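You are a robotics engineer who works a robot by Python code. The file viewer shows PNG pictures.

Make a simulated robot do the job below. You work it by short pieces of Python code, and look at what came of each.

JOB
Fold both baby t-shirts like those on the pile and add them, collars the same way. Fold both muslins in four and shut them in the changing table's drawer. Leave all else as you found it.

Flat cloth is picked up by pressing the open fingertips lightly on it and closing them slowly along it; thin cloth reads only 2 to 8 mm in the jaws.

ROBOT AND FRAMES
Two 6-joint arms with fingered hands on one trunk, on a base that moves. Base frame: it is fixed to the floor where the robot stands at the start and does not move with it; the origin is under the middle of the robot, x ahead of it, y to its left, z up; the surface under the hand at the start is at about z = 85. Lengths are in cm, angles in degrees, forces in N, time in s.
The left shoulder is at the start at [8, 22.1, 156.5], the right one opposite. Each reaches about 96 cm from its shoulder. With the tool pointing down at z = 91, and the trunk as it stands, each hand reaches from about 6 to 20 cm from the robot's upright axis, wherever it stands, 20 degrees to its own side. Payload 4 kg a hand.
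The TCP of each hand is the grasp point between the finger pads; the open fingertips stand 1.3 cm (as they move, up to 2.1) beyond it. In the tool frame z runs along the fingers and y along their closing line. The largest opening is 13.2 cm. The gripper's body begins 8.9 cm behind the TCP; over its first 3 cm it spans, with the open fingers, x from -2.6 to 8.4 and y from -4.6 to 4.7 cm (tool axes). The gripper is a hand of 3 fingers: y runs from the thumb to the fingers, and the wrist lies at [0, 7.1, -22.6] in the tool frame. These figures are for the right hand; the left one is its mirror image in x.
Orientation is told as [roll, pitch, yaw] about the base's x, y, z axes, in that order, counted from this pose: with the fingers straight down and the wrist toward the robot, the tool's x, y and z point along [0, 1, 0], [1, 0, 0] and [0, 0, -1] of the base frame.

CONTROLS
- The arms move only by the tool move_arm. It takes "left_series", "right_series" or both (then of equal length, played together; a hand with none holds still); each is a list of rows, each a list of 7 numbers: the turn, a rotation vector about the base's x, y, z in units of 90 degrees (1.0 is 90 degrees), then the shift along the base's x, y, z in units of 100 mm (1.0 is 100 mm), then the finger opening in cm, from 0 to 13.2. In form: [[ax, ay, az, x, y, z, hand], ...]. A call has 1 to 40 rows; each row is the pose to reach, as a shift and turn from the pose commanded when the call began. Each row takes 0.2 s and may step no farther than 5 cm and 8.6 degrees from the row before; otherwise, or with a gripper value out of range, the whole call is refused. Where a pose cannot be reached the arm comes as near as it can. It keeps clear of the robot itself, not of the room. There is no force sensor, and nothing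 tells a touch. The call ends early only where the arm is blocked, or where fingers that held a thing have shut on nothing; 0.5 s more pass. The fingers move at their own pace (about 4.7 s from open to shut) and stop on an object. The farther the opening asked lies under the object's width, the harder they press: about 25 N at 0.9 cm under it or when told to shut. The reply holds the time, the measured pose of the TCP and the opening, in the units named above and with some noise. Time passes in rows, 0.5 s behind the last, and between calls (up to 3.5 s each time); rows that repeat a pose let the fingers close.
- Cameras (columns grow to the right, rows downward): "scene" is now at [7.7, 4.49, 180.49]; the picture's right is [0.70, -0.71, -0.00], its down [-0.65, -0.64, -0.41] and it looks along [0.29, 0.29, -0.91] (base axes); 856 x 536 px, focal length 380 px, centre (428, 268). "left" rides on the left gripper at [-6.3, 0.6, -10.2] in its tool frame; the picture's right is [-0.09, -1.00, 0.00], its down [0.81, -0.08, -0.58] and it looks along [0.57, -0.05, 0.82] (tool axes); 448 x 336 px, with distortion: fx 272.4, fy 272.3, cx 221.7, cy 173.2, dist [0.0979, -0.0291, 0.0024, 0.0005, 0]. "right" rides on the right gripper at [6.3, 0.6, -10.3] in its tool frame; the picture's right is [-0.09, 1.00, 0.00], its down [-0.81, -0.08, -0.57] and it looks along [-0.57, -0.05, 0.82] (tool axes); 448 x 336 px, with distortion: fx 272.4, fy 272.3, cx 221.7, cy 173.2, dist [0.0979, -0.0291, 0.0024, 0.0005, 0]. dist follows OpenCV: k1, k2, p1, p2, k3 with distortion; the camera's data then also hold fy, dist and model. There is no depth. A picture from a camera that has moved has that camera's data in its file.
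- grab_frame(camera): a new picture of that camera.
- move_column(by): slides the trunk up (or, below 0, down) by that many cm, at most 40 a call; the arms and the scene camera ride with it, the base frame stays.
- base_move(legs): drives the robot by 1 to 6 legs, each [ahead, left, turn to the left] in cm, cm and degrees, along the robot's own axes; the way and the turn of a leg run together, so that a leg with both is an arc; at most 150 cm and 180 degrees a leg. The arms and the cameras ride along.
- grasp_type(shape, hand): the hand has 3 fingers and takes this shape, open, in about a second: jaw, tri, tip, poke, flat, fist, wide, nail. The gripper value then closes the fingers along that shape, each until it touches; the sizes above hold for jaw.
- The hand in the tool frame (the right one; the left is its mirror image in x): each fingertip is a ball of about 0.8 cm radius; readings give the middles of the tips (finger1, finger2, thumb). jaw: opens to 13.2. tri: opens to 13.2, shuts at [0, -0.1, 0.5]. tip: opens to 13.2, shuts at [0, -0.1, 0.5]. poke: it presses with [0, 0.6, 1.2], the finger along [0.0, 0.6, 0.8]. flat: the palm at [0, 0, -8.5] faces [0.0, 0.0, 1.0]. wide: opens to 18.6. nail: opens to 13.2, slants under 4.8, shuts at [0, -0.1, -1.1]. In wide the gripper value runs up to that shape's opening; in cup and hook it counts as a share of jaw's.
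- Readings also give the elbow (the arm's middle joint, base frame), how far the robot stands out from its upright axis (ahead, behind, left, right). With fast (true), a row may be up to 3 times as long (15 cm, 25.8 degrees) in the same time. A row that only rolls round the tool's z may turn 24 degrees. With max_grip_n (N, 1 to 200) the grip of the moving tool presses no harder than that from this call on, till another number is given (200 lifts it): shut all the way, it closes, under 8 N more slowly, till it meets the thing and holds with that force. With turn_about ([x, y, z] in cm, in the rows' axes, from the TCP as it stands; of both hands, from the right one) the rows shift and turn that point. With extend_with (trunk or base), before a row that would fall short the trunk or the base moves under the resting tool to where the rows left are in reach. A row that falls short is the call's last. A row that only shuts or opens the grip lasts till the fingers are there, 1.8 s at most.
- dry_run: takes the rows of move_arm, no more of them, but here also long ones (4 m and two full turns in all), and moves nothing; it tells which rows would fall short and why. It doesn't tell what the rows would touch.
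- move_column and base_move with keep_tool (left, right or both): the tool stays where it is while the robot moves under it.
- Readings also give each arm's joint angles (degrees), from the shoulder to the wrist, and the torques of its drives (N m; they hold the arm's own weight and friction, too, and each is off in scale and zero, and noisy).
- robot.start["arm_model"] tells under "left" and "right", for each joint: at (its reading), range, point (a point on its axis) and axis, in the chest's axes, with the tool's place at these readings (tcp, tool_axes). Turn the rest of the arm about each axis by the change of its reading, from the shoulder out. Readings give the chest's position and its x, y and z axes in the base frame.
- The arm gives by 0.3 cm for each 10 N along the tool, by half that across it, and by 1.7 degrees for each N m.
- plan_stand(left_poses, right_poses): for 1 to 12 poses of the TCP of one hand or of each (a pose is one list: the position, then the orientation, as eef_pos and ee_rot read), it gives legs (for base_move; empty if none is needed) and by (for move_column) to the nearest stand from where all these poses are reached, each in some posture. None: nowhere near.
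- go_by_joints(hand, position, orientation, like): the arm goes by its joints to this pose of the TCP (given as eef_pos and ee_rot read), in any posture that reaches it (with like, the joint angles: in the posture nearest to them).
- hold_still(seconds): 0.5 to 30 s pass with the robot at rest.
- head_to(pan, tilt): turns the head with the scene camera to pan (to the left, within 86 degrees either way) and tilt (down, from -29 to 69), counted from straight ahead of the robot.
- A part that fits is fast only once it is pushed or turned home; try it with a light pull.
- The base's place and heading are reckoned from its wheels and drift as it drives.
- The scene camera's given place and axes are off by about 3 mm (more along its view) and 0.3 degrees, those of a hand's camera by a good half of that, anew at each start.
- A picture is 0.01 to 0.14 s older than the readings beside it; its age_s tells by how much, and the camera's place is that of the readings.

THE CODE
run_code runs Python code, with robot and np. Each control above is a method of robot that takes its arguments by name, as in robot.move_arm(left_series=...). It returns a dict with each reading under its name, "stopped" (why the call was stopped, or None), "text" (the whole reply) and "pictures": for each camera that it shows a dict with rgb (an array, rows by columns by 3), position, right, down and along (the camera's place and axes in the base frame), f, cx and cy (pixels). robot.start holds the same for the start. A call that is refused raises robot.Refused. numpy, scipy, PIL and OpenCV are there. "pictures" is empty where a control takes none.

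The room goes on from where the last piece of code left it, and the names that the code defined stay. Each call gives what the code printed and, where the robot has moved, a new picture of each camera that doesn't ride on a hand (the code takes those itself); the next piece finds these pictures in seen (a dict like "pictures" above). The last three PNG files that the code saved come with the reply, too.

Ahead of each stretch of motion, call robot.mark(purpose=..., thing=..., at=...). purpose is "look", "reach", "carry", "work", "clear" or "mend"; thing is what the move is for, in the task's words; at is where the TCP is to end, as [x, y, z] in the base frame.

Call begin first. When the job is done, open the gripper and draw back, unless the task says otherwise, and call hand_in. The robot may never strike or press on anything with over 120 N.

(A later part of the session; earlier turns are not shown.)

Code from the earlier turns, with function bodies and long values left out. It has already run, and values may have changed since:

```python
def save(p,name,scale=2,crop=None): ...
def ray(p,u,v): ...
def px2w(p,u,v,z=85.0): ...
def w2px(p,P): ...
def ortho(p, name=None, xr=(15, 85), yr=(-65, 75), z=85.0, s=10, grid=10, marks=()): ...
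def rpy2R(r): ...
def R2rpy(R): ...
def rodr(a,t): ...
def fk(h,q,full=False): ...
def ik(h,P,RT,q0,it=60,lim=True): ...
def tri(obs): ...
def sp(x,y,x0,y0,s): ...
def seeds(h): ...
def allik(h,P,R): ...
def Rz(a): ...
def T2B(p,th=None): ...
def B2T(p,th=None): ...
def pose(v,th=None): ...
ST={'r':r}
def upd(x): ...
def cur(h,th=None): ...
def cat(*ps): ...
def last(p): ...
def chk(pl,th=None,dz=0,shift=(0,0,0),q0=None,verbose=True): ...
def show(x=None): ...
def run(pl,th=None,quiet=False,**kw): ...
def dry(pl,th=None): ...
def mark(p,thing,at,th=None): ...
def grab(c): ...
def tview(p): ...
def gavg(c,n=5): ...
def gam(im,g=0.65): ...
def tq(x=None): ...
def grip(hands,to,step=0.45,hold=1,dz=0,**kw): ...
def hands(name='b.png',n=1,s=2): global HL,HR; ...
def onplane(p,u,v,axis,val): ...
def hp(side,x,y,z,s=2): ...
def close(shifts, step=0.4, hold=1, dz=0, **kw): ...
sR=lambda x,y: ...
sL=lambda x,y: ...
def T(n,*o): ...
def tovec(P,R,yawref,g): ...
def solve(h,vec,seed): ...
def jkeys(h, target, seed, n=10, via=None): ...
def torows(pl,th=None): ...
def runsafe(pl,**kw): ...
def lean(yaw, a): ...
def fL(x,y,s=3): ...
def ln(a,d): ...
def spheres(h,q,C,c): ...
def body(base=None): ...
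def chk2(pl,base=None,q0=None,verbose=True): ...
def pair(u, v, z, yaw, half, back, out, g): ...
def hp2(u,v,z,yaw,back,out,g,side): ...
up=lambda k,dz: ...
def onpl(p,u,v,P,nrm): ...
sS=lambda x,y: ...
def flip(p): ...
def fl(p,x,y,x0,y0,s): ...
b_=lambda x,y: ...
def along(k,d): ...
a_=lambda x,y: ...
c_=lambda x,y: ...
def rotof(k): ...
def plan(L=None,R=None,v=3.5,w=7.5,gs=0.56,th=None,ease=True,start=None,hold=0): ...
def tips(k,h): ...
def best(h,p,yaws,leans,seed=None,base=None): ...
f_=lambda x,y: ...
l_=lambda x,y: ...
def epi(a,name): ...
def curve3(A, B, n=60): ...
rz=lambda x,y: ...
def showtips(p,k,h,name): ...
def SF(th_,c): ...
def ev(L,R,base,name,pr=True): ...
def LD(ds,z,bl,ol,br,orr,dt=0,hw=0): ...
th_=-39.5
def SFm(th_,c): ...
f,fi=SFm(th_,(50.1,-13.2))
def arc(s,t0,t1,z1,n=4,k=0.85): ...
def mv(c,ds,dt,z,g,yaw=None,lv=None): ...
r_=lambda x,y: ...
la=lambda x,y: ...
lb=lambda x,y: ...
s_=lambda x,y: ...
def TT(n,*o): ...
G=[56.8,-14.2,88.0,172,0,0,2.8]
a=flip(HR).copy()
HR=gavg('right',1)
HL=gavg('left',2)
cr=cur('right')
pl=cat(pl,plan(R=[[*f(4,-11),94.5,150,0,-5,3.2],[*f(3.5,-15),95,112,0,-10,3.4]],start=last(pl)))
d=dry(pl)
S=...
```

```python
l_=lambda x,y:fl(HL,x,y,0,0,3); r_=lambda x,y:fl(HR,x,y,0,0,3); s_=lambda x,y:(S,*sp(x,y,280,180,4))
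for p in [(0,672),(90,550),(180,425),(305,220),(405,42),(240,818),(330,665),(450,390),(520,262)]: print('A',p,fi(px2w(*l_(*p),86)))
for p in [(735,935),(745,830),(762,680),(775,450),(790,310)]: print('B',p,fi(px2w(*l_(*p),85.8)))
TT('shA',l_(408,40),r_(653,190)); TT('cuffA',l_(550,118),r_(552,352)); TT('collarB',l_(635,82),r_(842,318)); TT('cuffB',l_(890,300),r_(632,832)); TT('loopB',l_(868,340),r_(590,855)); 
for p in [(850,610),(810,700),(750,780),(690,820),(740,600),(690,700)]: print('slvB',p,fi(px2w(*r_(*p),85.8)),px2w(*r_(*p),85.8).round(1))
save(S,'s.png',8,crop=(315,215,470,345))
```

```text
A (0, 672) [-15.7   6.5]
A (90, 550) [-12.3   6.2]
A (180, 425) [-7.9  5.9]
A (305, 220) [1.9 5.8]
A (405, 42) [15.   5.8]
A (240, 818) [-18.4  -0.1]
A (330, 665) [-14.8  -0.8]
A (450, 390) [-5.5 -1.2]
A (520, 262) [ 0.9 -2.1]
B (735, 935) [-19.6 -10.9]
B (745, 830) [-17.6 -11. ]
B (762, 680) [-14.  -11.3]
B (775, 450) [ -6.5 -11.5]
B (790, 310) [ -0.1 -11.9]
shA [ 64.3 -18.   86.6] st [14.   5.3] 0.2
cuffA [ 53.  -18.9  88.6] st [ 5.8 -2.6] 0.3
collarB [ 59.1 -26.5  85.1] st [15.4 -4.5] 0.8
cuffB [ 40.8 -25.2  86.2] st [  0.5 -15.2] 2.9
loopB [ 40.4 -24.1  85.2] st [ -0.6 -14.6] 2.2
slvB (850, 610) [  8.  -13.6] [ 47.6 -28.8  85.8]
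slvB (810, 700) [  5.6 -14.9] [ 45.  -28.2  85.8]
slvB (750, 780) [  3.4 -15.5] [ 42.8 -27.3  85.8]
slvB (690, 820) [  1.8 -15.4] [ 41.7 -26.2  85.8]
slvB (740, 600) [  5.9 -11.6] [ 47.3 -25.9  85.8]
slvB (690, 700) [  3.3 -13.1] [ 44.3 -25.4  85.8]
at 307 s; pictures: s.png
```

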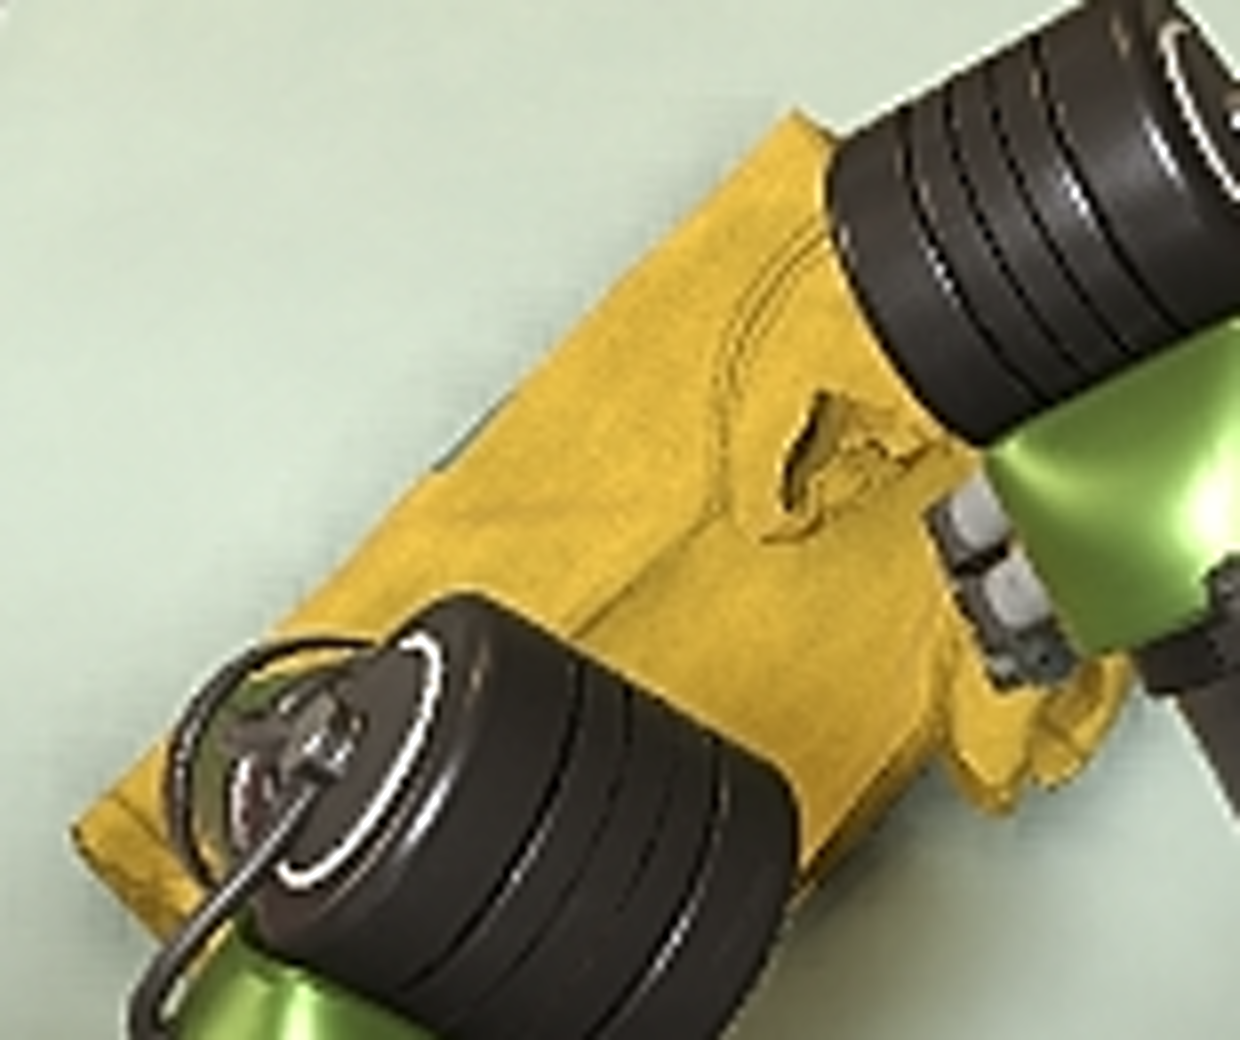

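```python
def arc2(s0,s1,t0,t1,z0,z1,h):
    out=[]
    for a,w in((.22,.62),(.5,1),(.8,.72),(1,0)):
        out.append([*f(s0+(s1-s0)*a,t0+(t1-t0)*a),z0+(z1-z0)*a+h*w])
    return out
GL=[*f(-16.6,-10.1),86.25,th_-90,0,0,2.6]
for dzb in (0,6):
  for yr,l in((72,12),(85,8),(95,5)):
    GRt=[*f(5.2,-13.4),86.25+2.7*np.sin(np.radians(l)),yr,*lean(yr,l),3.8]
    aL=arc2(-16.6,-16.6,-9.1,-4.2,86.3,87.6,2.2); aR=arc2(4.5,4.5,-12.3,-3.2,86.6,89.3,3.2)
    L_=[GL]+[[*p,th_-90,*ln(l2,th_+90),0] for p,l2 in zip(aL,(2,4,6,8))]
    R_=[GRt]+[[*p,yr+y2,*ln(l2,-130),0] for p,y2,l2 in zip(aR,(0,3,6,8),(12,14,15,15))]
    Q=ev(L_,R_,(0,0,0,dzb),'dz%d yaw%d'%(dzb,yr)); print('     j6',Q['right'][:,5].round(),Q['left'][:,5].round())
```

```text
dz0 yaw72 errL [0.0, 0.0, 0.0, 0.0, 0.0] errR [1.4, 2.5, 2.3, 0.6, 0.0] gap [5.8, 4.4, 4.3, 4.1, 4.0]
     j6 [-115. -115. -115. -115. -112.] [-96. -95. -94. -92. -90.]
  dz0 yaw85 errL [0.0, 0.0, 0.0, 0.0, 0.0] errR [0.0, 0.0, 0.0, 0.0, 0.0] gap [4.7, 3.6, 3.5, 3.4, 3.3]
     j6 [-114. -114. -113. -110. -106.] [-96. -95. -94. -92. -90.]
  dz0 yaw95 errL [0.0, 0.0, 0.0, 0.0, 0.0] errR [0.0, 0.0, 0.0, 0.0, 0.0] gap [3.8, 3.1, 3.1, 3.0, 2.9]
     j6 [-110. -108. -108. -105. -101.] [-96. -95. -94. -92. -90.]
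  dz6 yaw72 errL [0.0, 0.0, 0.0, 0.0, 0.0] errR [0.0, 0.0, 0.0, 0.0, 0.0] gap [6.4, 5.0, 4.8, 4.6, 4.5]
     j6 [-108. -111. -110. -107. -103.] [-88. -87. -86. -84. -81.]
  dz6 yaw85 errL [0.0, 0.0, 0.0, 0.0, 0.0] errR [0.0, 0.0, 0.0, 0.0, 0.0] gap [5.3, 4.1, 4.0, 3.8, 3.8]
     j6 [-105. -105. -105. -101.  -97.] [-88. -87. -86. -84. -81.]
  dz6 yaw95 errL [0.0, 0.0, 0.0, 0.0, 0.0] errR [0.0, 0.0, 0.0, 0.0, 0.0] gap [4.4, 3.6, 3.6, 3.5, 3.3]
     j6 [-102. -100.  -99.  -96.  -92.] [-88. -87. -86. -84. -81.]
at 307 s; pictures: none, as the robot has not moved
```

```python
yr=87
GL=[*f(-16.6,-10.0),86.25,th_-90,0,0,2.8]; GRt=[*f(5.2,-13.4),86.7,yr,*lean(yr,10),3.9]
print(tips(GL,'left'),tips(GRt,'right'))
showtips(HL,GL,'left','l0.png'); showtips(HR,GRt,'right','r0.png')
pl=plan(L=[up(GL,4),GL],R=[[*GRt[:2],90,yr+4,*lean(yr,15),3.9],GRt],v=2.6); chk2(pl); d=dry(pl)
```

```text
[[ 30.5 -12.8  85.8]
 [ 28.6 -11.3  85.8]
 [ 32.3  -8.7  85.8]] [[ 44.5 -24.   86.7]
 [ 46.9 -24.1  86.7]
 [ 45.5 -29.5  85.8]]
left 7 rows; bad [] err 0.0 min [ -40.  -20.  117.  -41. -105. -105.] max [-37. -18. 130. -40. -96. -94.] step 3.0
right 7 rows; bad [] err 0.0 min [ -29.    4.   91.  -32. -113.  -92.] max [ -25.    8.  110.  -26. -111.  -68.] step 6.0
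  gap (np.float64(4.6), 0, 'wrist', 'fore') rightmost (np.float64(-49.4), 0, 'upper') lowest (np.float64(94.0), 6, 'palm')
every row is in reach
left fingertips at the last pose, as now bent (base frame): [[30.7, -0.6, 85.6], [33.0, -1.3, 85.7], [33.4, 3.5, 85.8]]
right fingertips at the last pose, as now bent (base frame): [[50.2, -7.1, 86.7], [52.5, -6.3, 86.7], [52.9, -11.5, 85.9]]
at 307 s; pictures: scene, l0.png, r0.png
```

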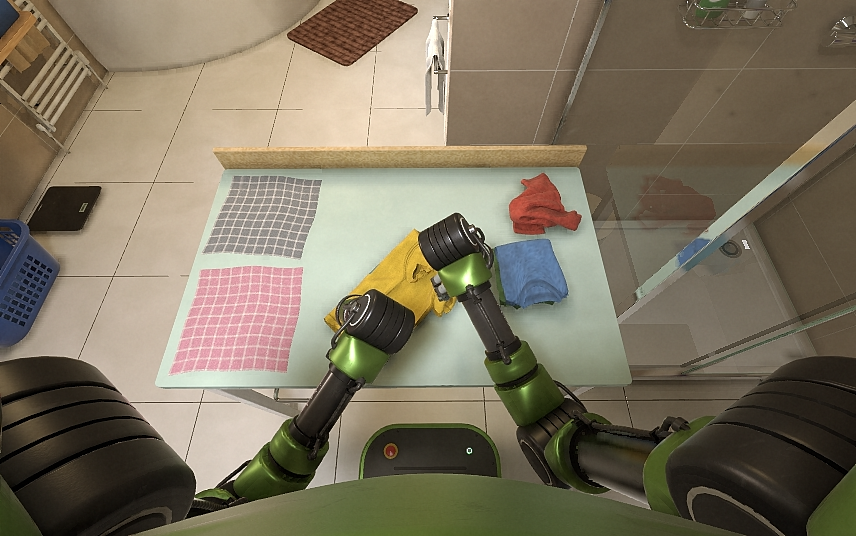

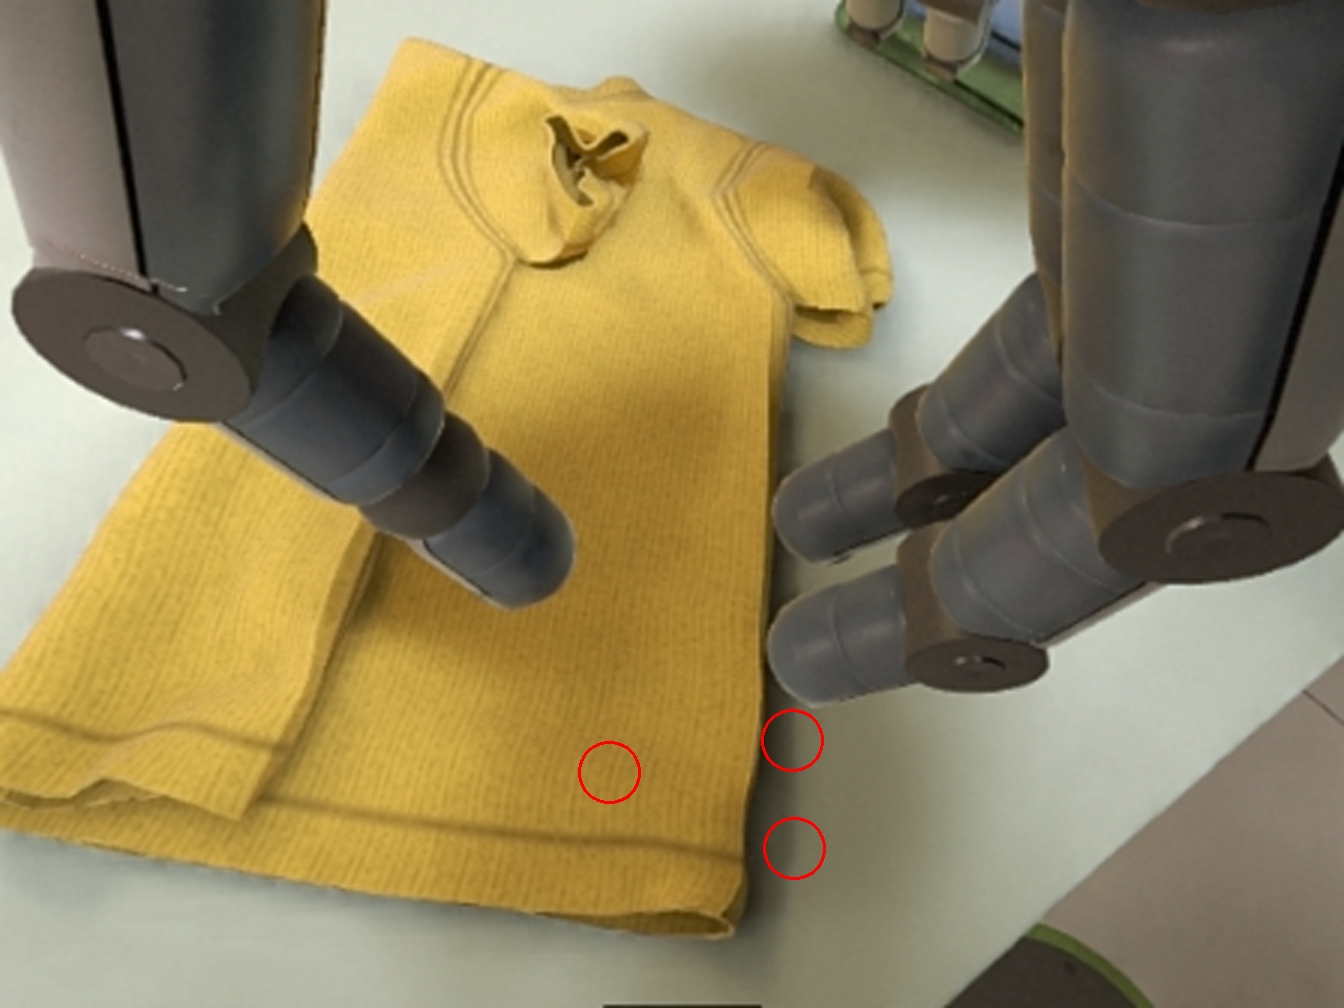

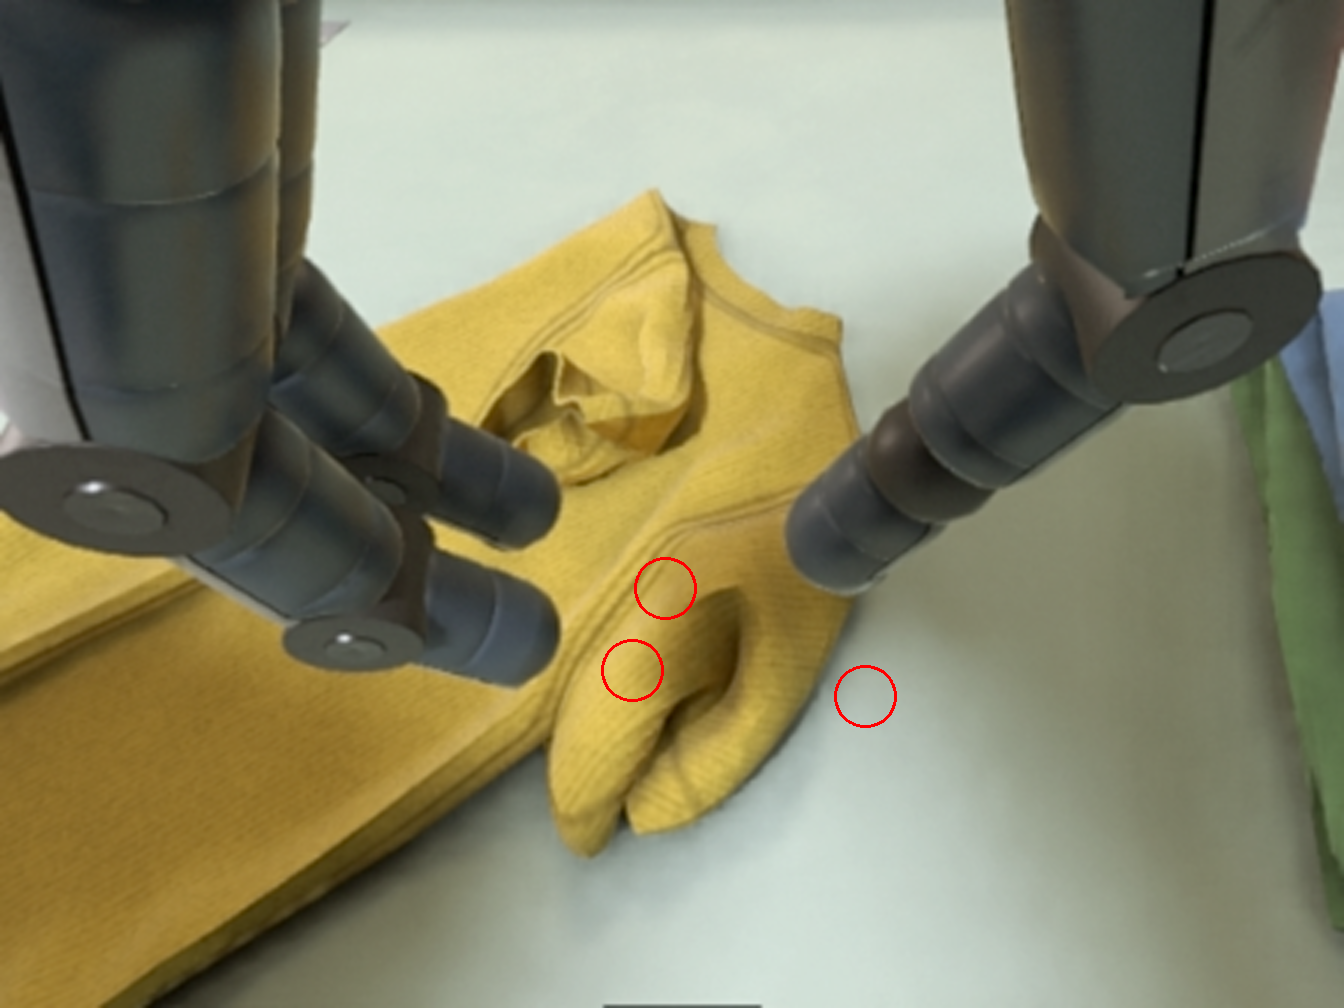

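```python
PL=[52.5,-18.3,94,-150,*ln(8,80),3.0]; PR=[41.2,-26.8,92,168,0,-4,3.0]
pl=plan(L=[[42,-13,97,-140,0,8,3],PL],R=[[42,-27.5,94,140,0,-10,3.2],PR]); chk2(pl); d=dry(pl)
if 'would fall short' not in d['text']:
    mark('reach','yellow t-shirt cuffs',PL)
    HL0,HR0=HL,HR
    run(pl); hands('h.png',4); save(flip(HL),'l.png',3); showtips(HR,up(PR,-5.7),'right','r.png')
```

```text
left 9 rows; bad [] err 0.0 min [ -34.  -16.   99.  -38. -103. -125.] max [ -26.   11.  130.  -25.  -85. -108.] step 6.0
right 9 rows; bad [] err 0.0 min [ -32.   -8.  112.  -33. -109. -137.] max [-29.   2. 118. -24. -77. -97.] step 6.0
  gap (np.float64(-1.6), 3, 'wrist', 'wrist') rightmost (np.float64(-52.9), 8, 'elbow') lowest (np.float64(99.7), 8, 'palm')
every row is in reach
left fingertips at the last pose, as now bent (base frame): [[53.2, 0.3, 93.5], [55.1, -1.2, 93.8], [57.2, 3.1, 93.4]]
right fingertips at the last pose, as now bent (base frame): [[45.7, -12.2, 91.5], [45.4, -9.8, 91.6], [50.6, -10.2, 91.6]]
t 308.9 stopped: None chest [ -0.5 -21.3 145. ]
  left [  52.49  -18.33   93.95 -150.21    1.54    8.  ] w 2.84 q [-25.9, 10.5, 0.0, 99.7, -25.2, -85.1, -125.2]
  right [ 41.23 -26.88  92.05 167.87   0.1   -3.81] w 2.99 q [-31.7, -8.7, 0.0, 117.4, -24.1, -77.3, -136.5]
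at 309 s; pictures: scene, h.png, l.png, r.png
```

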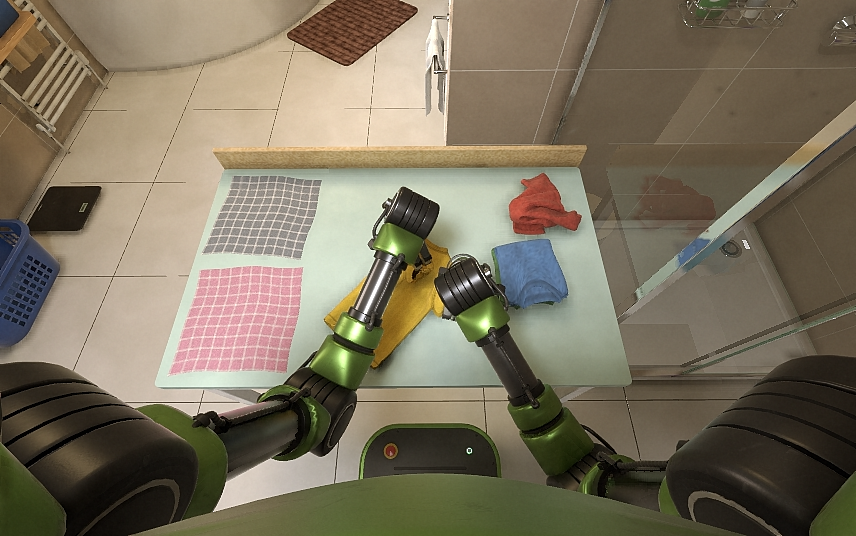

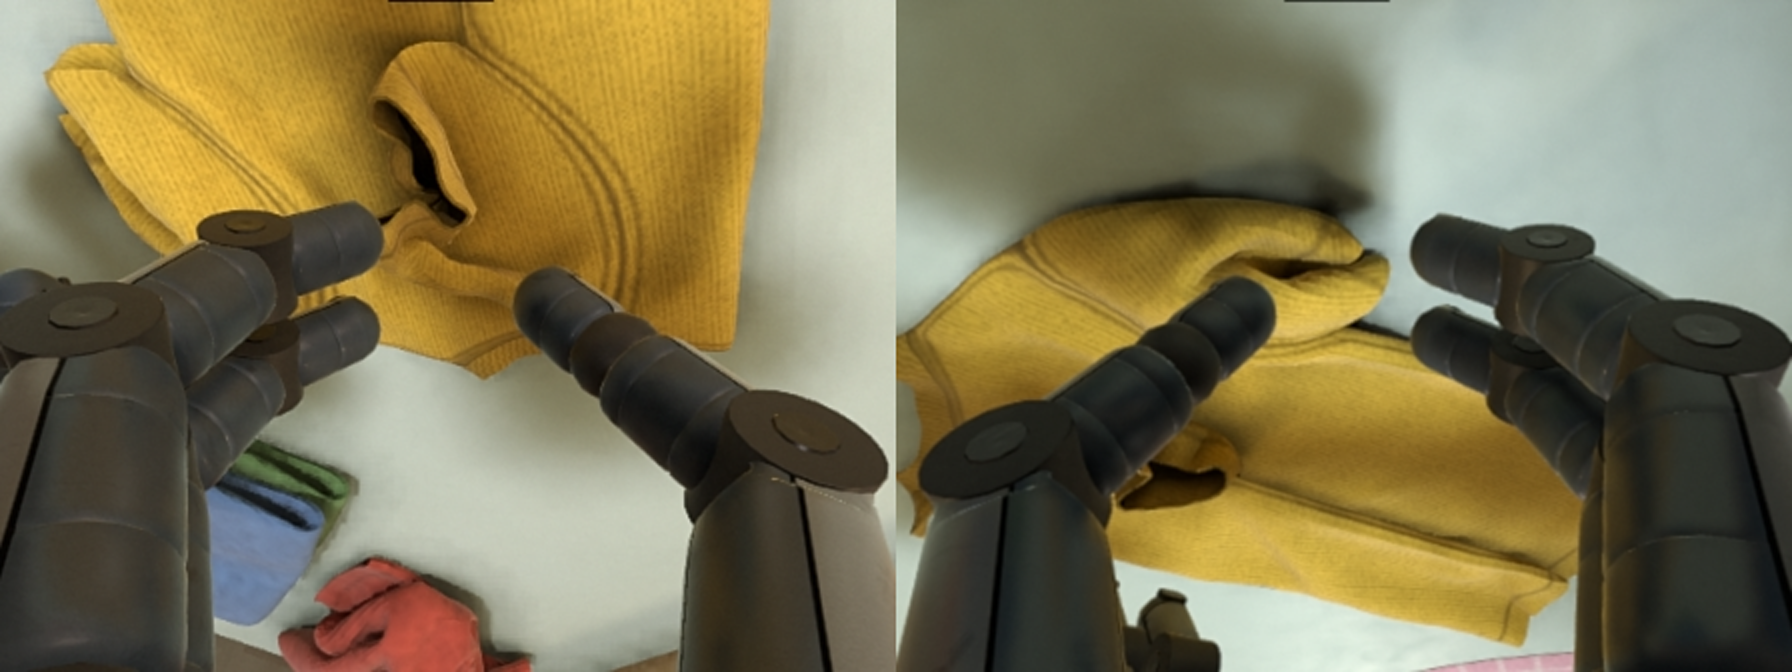

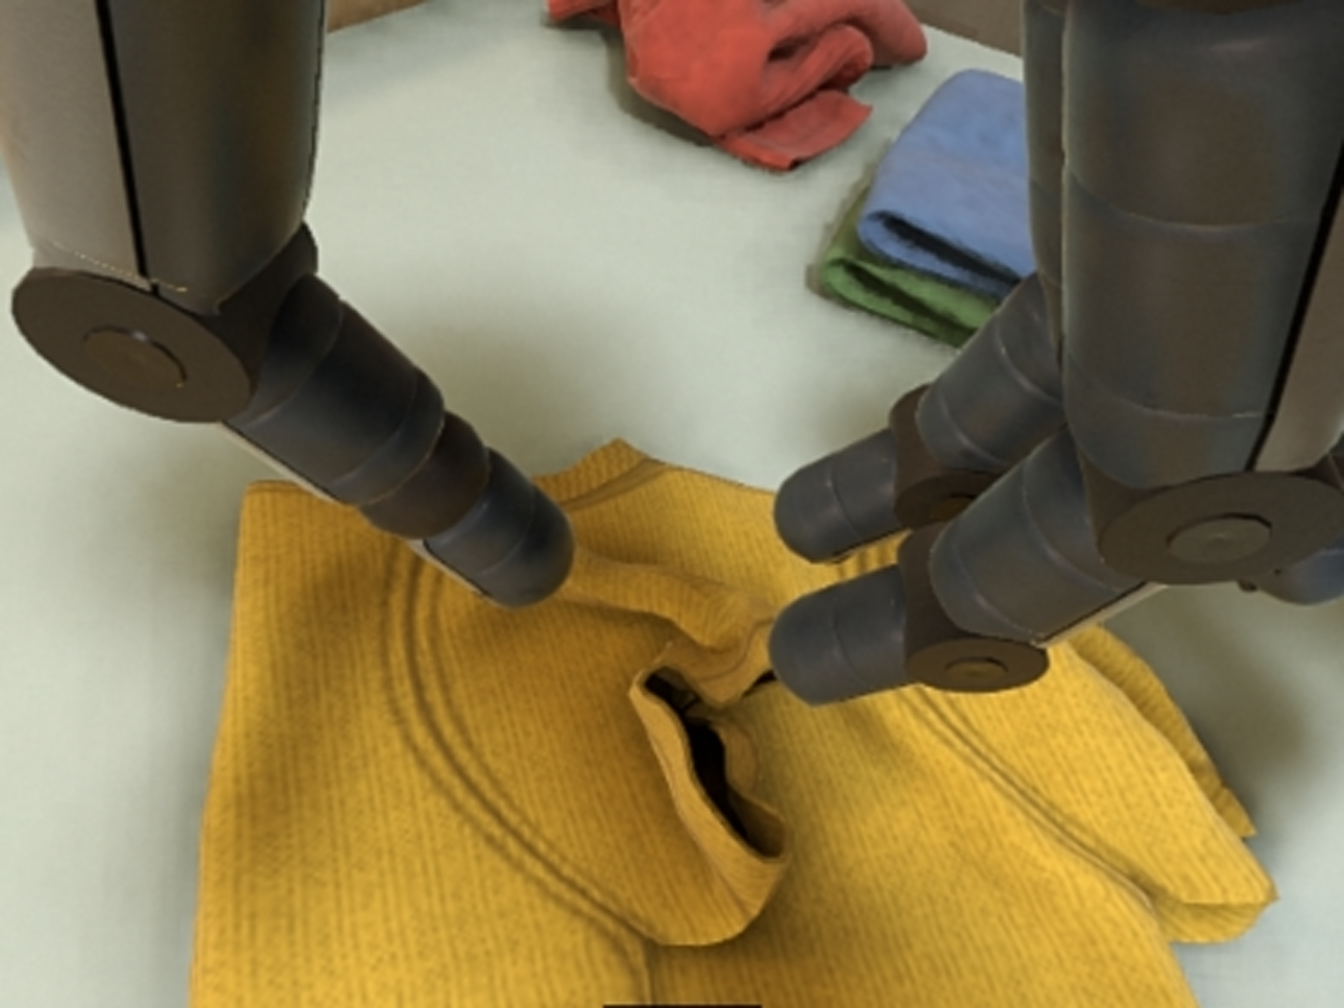

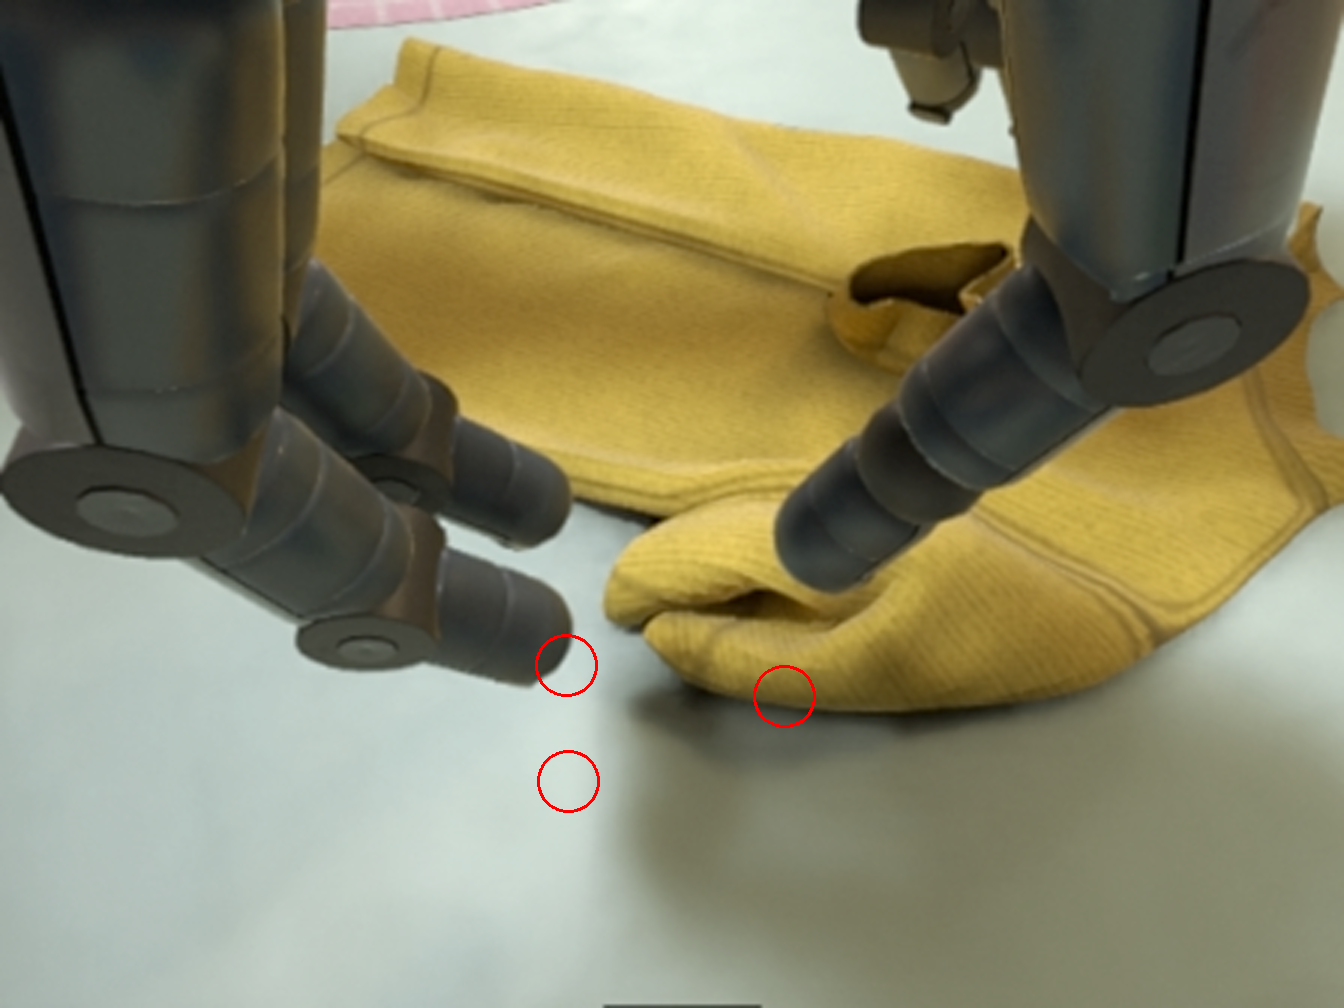

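```python
l_=lambda x,y:fl(HL,x,y,0,0,3); r_=lambda x,y:fl(HR,x,y,0,0,3); l0=lambda x,y:fl(HL0,x,y,0,0,3)
a1=TT('lobe',l_(640,680),r_(1005,245),l0(550,118)); a2=TT('low end',l_(785,850),r_(850,290)); TT('cuffB',l_(1253,832),r_(645,632))
c_=a1*.65+a2*.35
GL=[c_[0]-.3,c_[1]-.2,87.8,-140,*ln(6,80),2.8]; GRt=[41.1,-26.45,86.35,168,0,-3,3.0]
print(GL); showtips(HL,GL,'left','l.png')
pl=plan(L=[GL],R=[GRt],v=2.4); chk2(pl)
cl=np.array(GL); cr=np.array(GRt)
L_=[[*f(5,1.5),94,-125,*ln(8,80),0],[*f(4.5,10),95.5,-110,*ln(12,80),0],[*f(4.3,16),91,-102,*ln(15,80),0],[*f(4.3,17.6),88,-100,*ln(15,80),0]]
R_=[list(cr),[41.1,-26.8,86.35,169,0,-3,3],[40.8,-30,86.3,178,0,-2,3],[40.3,-31.5,86.3,184,0,0,3]]
pl2=plan(L=L_,R=R_,start={'left':np.r_[cl[:6],0],'right':cr},v=2.5); chk2(pl2)
```

```text
lobe [ 52.7 -18.6  88.7] st [ 5.5 -2.5] 2.3
low end [ 48.9 -17.8  87.8] st [ 2.  -4.4] 0.4
cuffB [ 41.  -25.1  86.1] st [  0.5 -15. ] 0.2
[np.float64(51.0759057041413), np.float64(-18.548280120741826), 87.8, -140, np.float64(1.0418890660015825), np.float64(5.908846518073248), 2.8]
left 4 rows; bad [] err 0.0 min [ -28.   10.   90.  -32.  -84. -123.] max [ -26.   10.   98.  -26.  -83. -111.] step 5.0
right 4 rows; bad [] err 0.0 min [ -33.   -9.  108.  -27.  -76. -136.] max [ -32.   -8.  115.  -24.  -69. -132.] step 3.0
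  gap (np.float64(-0.3), 3, 'fore', 'wrist') rightmost (np.float64(-53.2), 3, 'elbow') lowest (np.float64(94.0), 3, 'palm')
left 13 rows; bad [] err 0.0 min [ -28.   10.   58.  -32. -100. -110.] max [ -4.  32.  93. -25. -86. -96.] step 6.0
right 13 rows; bad [] err 0.0 min [ -33.  -14.  108.  -27.  -69. -157.] max [ -24.   -9.  113.  -15.  -61. -132.] step 6.0
  gap (np.float64(0.0), 0, 'fore', 'wrist') rightmost (np.float64(-54.6), 12, 'elbow') lowest (np.float64(94.0), 11, 'palm')
at 309 s; pictures: l.png
```

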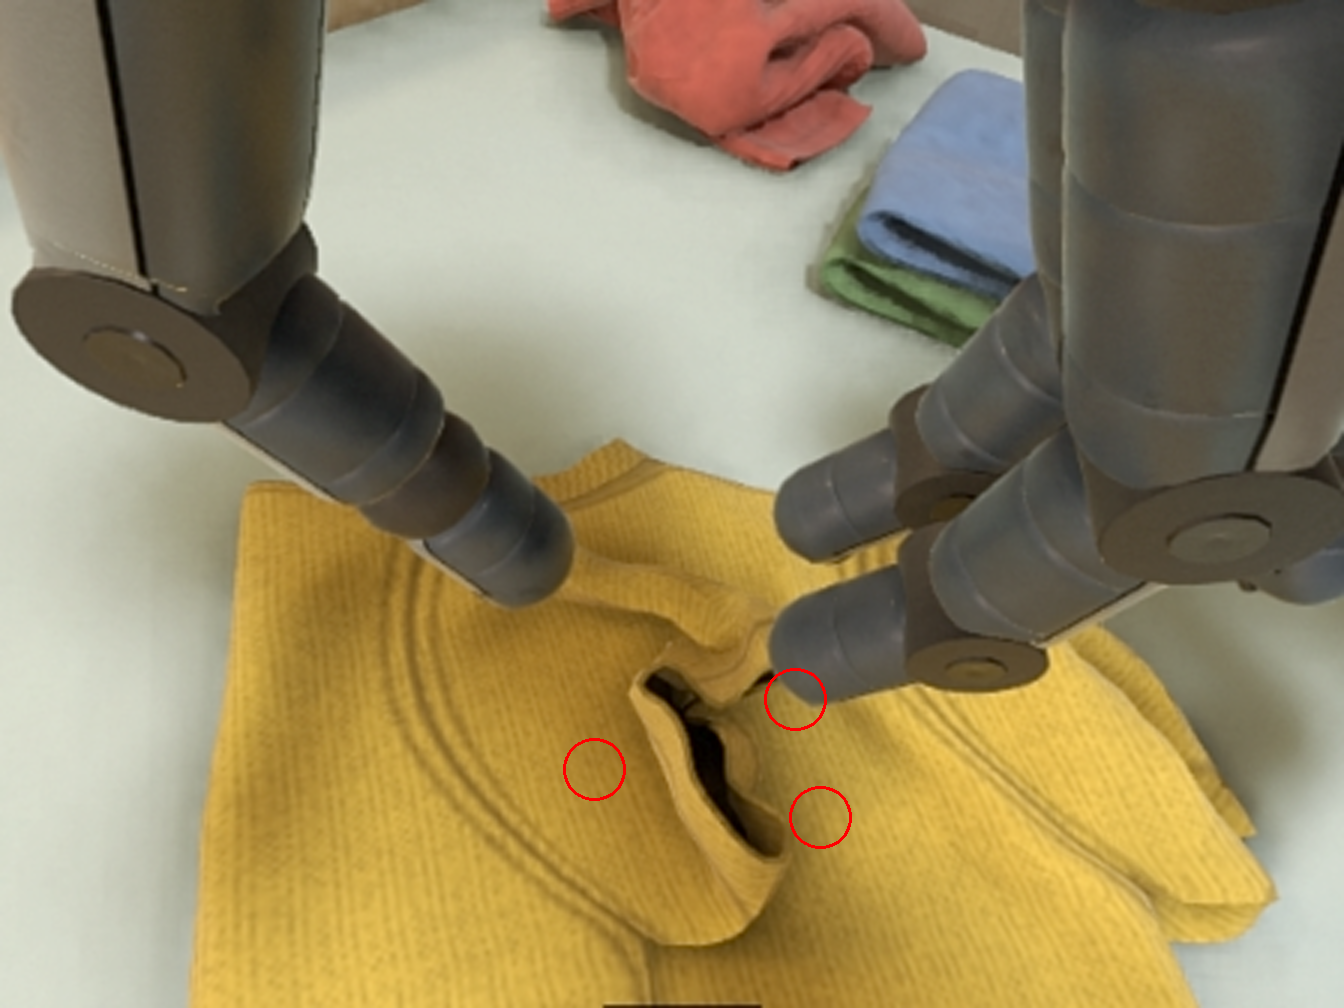

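```python
GL=[50.9,-18.3,87.8,-140,*ln(15,100),2.8]; GRt=[41.1,-26.45,86.35,168,0,-4,3.0]
pl=plan(L=[GL],R=[GRt],v=2.4); chk2(pl)
run(pl); hands('h.png',1); a=np.hstack([flip(HL),flip(HR)])
close(dict(left=(0,0)),step=0.5,max_grip_n=25); hands('h.png',1); tq()
save(np.vstack([a,np.hstack([flip(HL),flip(HR)])]),'h.png',1.6)
```

```text
left 4 rows; bad [] err 0.0 min [ -25.    5.   96.  -25.  -83. -123.] max [ -25.   10.   99.  -25.  -77. -109.] step 6.0
right 4 rows; bad [] err 0.0 min [ -32.   -9.  108.  -26.  -76. -136.] max [ -32.   -8.  115.  -24.  -69. -132.] step 3.0
  gap (np.float64(1.6), 3, 'wrist', 'wrist') rightmost (np.float64(-53.3), 3, 'elbow') lowest (np.float64(94.0), 3, 'palm')
t 310.9 stopped: None chest [ -0.6 -21.3 145. ]
  left [  50.99  -18.25   87.86 -140.12   -2.53   14.99] w 2.74 q [-25.0, 4.6, 0.0, 96.2, -24.9, -76.7, -109.5]
  right [ 41.17 -26.43  86.57 167.79  -0.71  -4.25] w 3.02 q [-32.4, -10.0, 0.0, 109.1, -25.9, -68.2, -131.2]
t 313.1 stopped: None chest [ -0.7 -21.3 145. ]
  left [  50.99  -18.25   87.88 -140.12   -2.53   14.99] w 0.94 q [-25.0, 4.6, 0.0, 96.2, -24.9, -76.7, -109.5]
  right [ 41.17 -26.43  86.58 167.8   -0.81  -4.22] w 2.95 q [-32.4, -10.0, 0.0, 109.2, -26.0, -68.1, -131.1]
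    left tq [0.26, 9.55, 0.37, 9.73, -0.34, 0.39, 0.09] tips [[-1.25, 0.86, 0.34], [1.25, 0.64, 0.2], [0.0, -0.35, -0.07]]
    right tq [-0.63, 2.4, 0.1, 5.79, 0.31, 0.17, 0.18] tips [[1.28, 2.29, 0.51], [-1.27, 2.26, 0.44], [-0.03, -2.42, 0.34]]
at 313 s; pictures: scene, h.png
```

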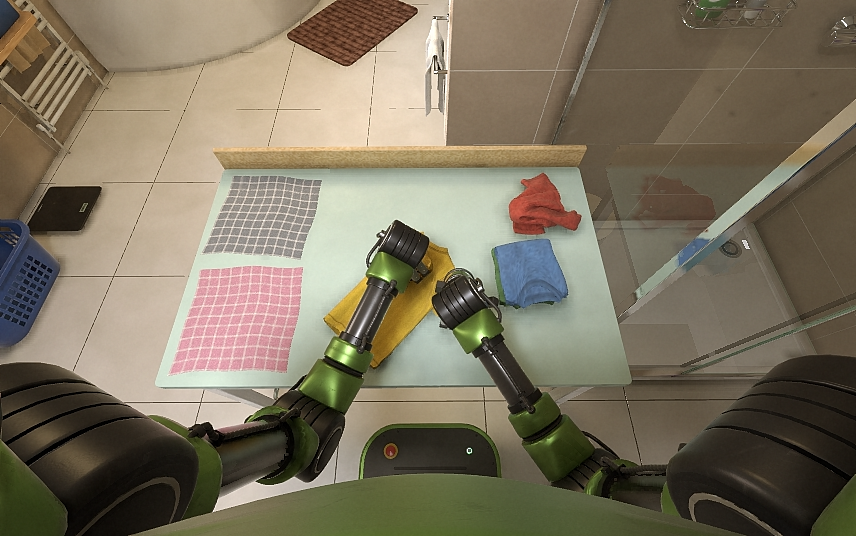

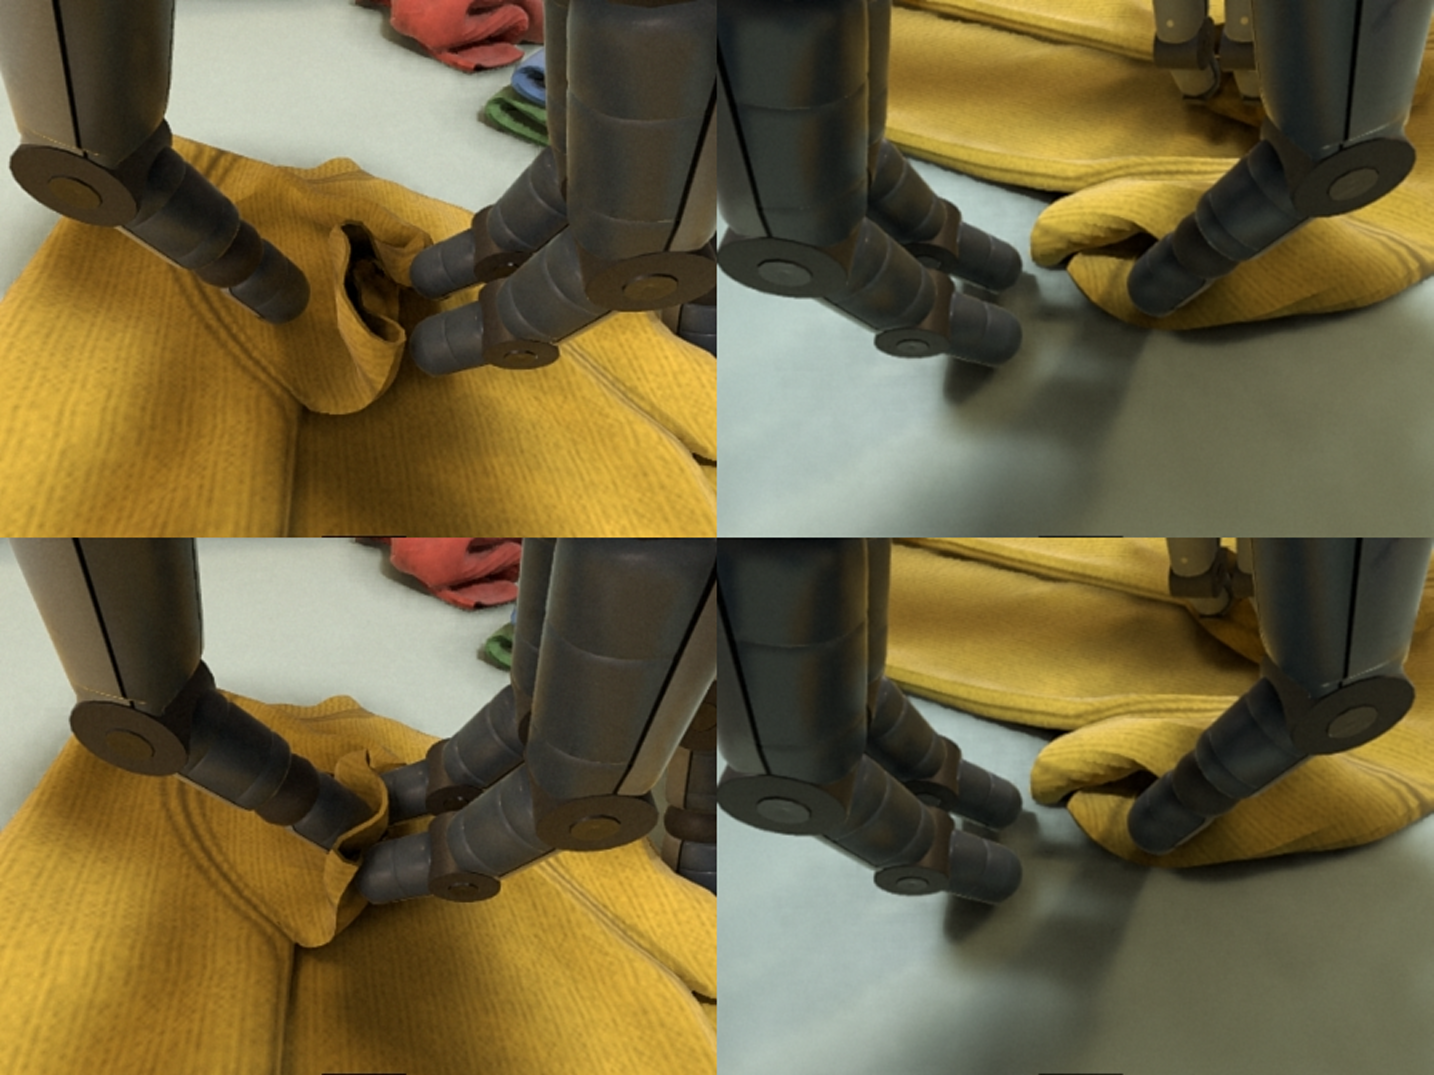

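```python
cr=cur('right'); cr[2]=86.35
L_=[[*f(3.8,0.5),93,-128,*ln(14,95),0],[*f(3.6,8.5),94.5,-112,*ln(14,85),0],[*f(3.4,14.8),91,-103,*ln(16,80),0],[*f(3.3,17.3),88.2,-100,*ln(17,80),0]]
R_=[list(cr),[41.15,-26.7,86.35,169,0,-4,3],[41.3,-29.3,86.33,178,0,-2,3],[41.3,-31,86.3,185,0,-1,3]]
pl=plan(L=L_,R=R_,v=2.4); chk2(pl); d=dry(pl)
if 'would fall short' not in d['text']:
    mark('mend','yellow t-shirt: pull the sleeves straight',L_[-1])
    run(pl); tq(); S=gavg('scene',3); save(S,'s.png',5,crop=(300,190,500,380)); hands('h.png',2)
```

```text
left 13 rows; bad [] err 0.0 min [ -24.    6.   61.  -26.  -98. -110.] max [ -2.  30.  98. -23. -79. -97.] step 6.0
right 13 rows; bad [] err 0.0 min [ -32.  -13.  108.  -26.  -68. -159.] max [ -23.   -9.  111.  -12.  -60. -131.] step 6.0
  gap (np.float64(2.6), 0, 'fore', 'wrist') rightmost (np.float64(-54.1), 12, 'elbow') lowest (np.float64(94.0), 12, 'palm')
every row is in reach
left fingertips at the last pose, as now bent (base frame): [[59.2, 19.5, 88.1], [61.5, 20.1, 88.2], [60.2, 21.0, 88.1]]
right fingertips at the last pose, as now bent (base frame): [[48.0, -16.6, 85.5], [46.9, -14.4, 85.6], [51.7, -13.5, 85.6]]
t 316.7 stopped: None chest [ -0.6 -21.1 145. ]
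  left [ 63.61  -1.86  88.16 -99.91   2.95  16.34] w 0.79 q [-2.8, 29.7, 0.0, 62.6, -23.3, -89.4, -97.1]
  right [ 41.4  -30.76  86.54 185.4   -0.2   -1.02] w 3.02 q [-23.3, -13.4, 0.0, 112.1, -12.2, -60.1, -159.7]
    left tq [0.27, 16.32, 0.29, 10.3, -0.39, -0.08, 0.08] tips [[-1.22, 0.73, 0.26], [1.16, 0.54, 0.24], [-0.01, -0.37, 0.05]]
    right tq [0.96, -0.46, -0.11, 3.07, -0.51, -0.95, -0.21] tips [[1.28, 2.29, 0.51], [-1.27, 2.26, 0.44], [0.05, -2.49, 0.37]]
at 317 s; pictures: scene, s.png, h.png
```

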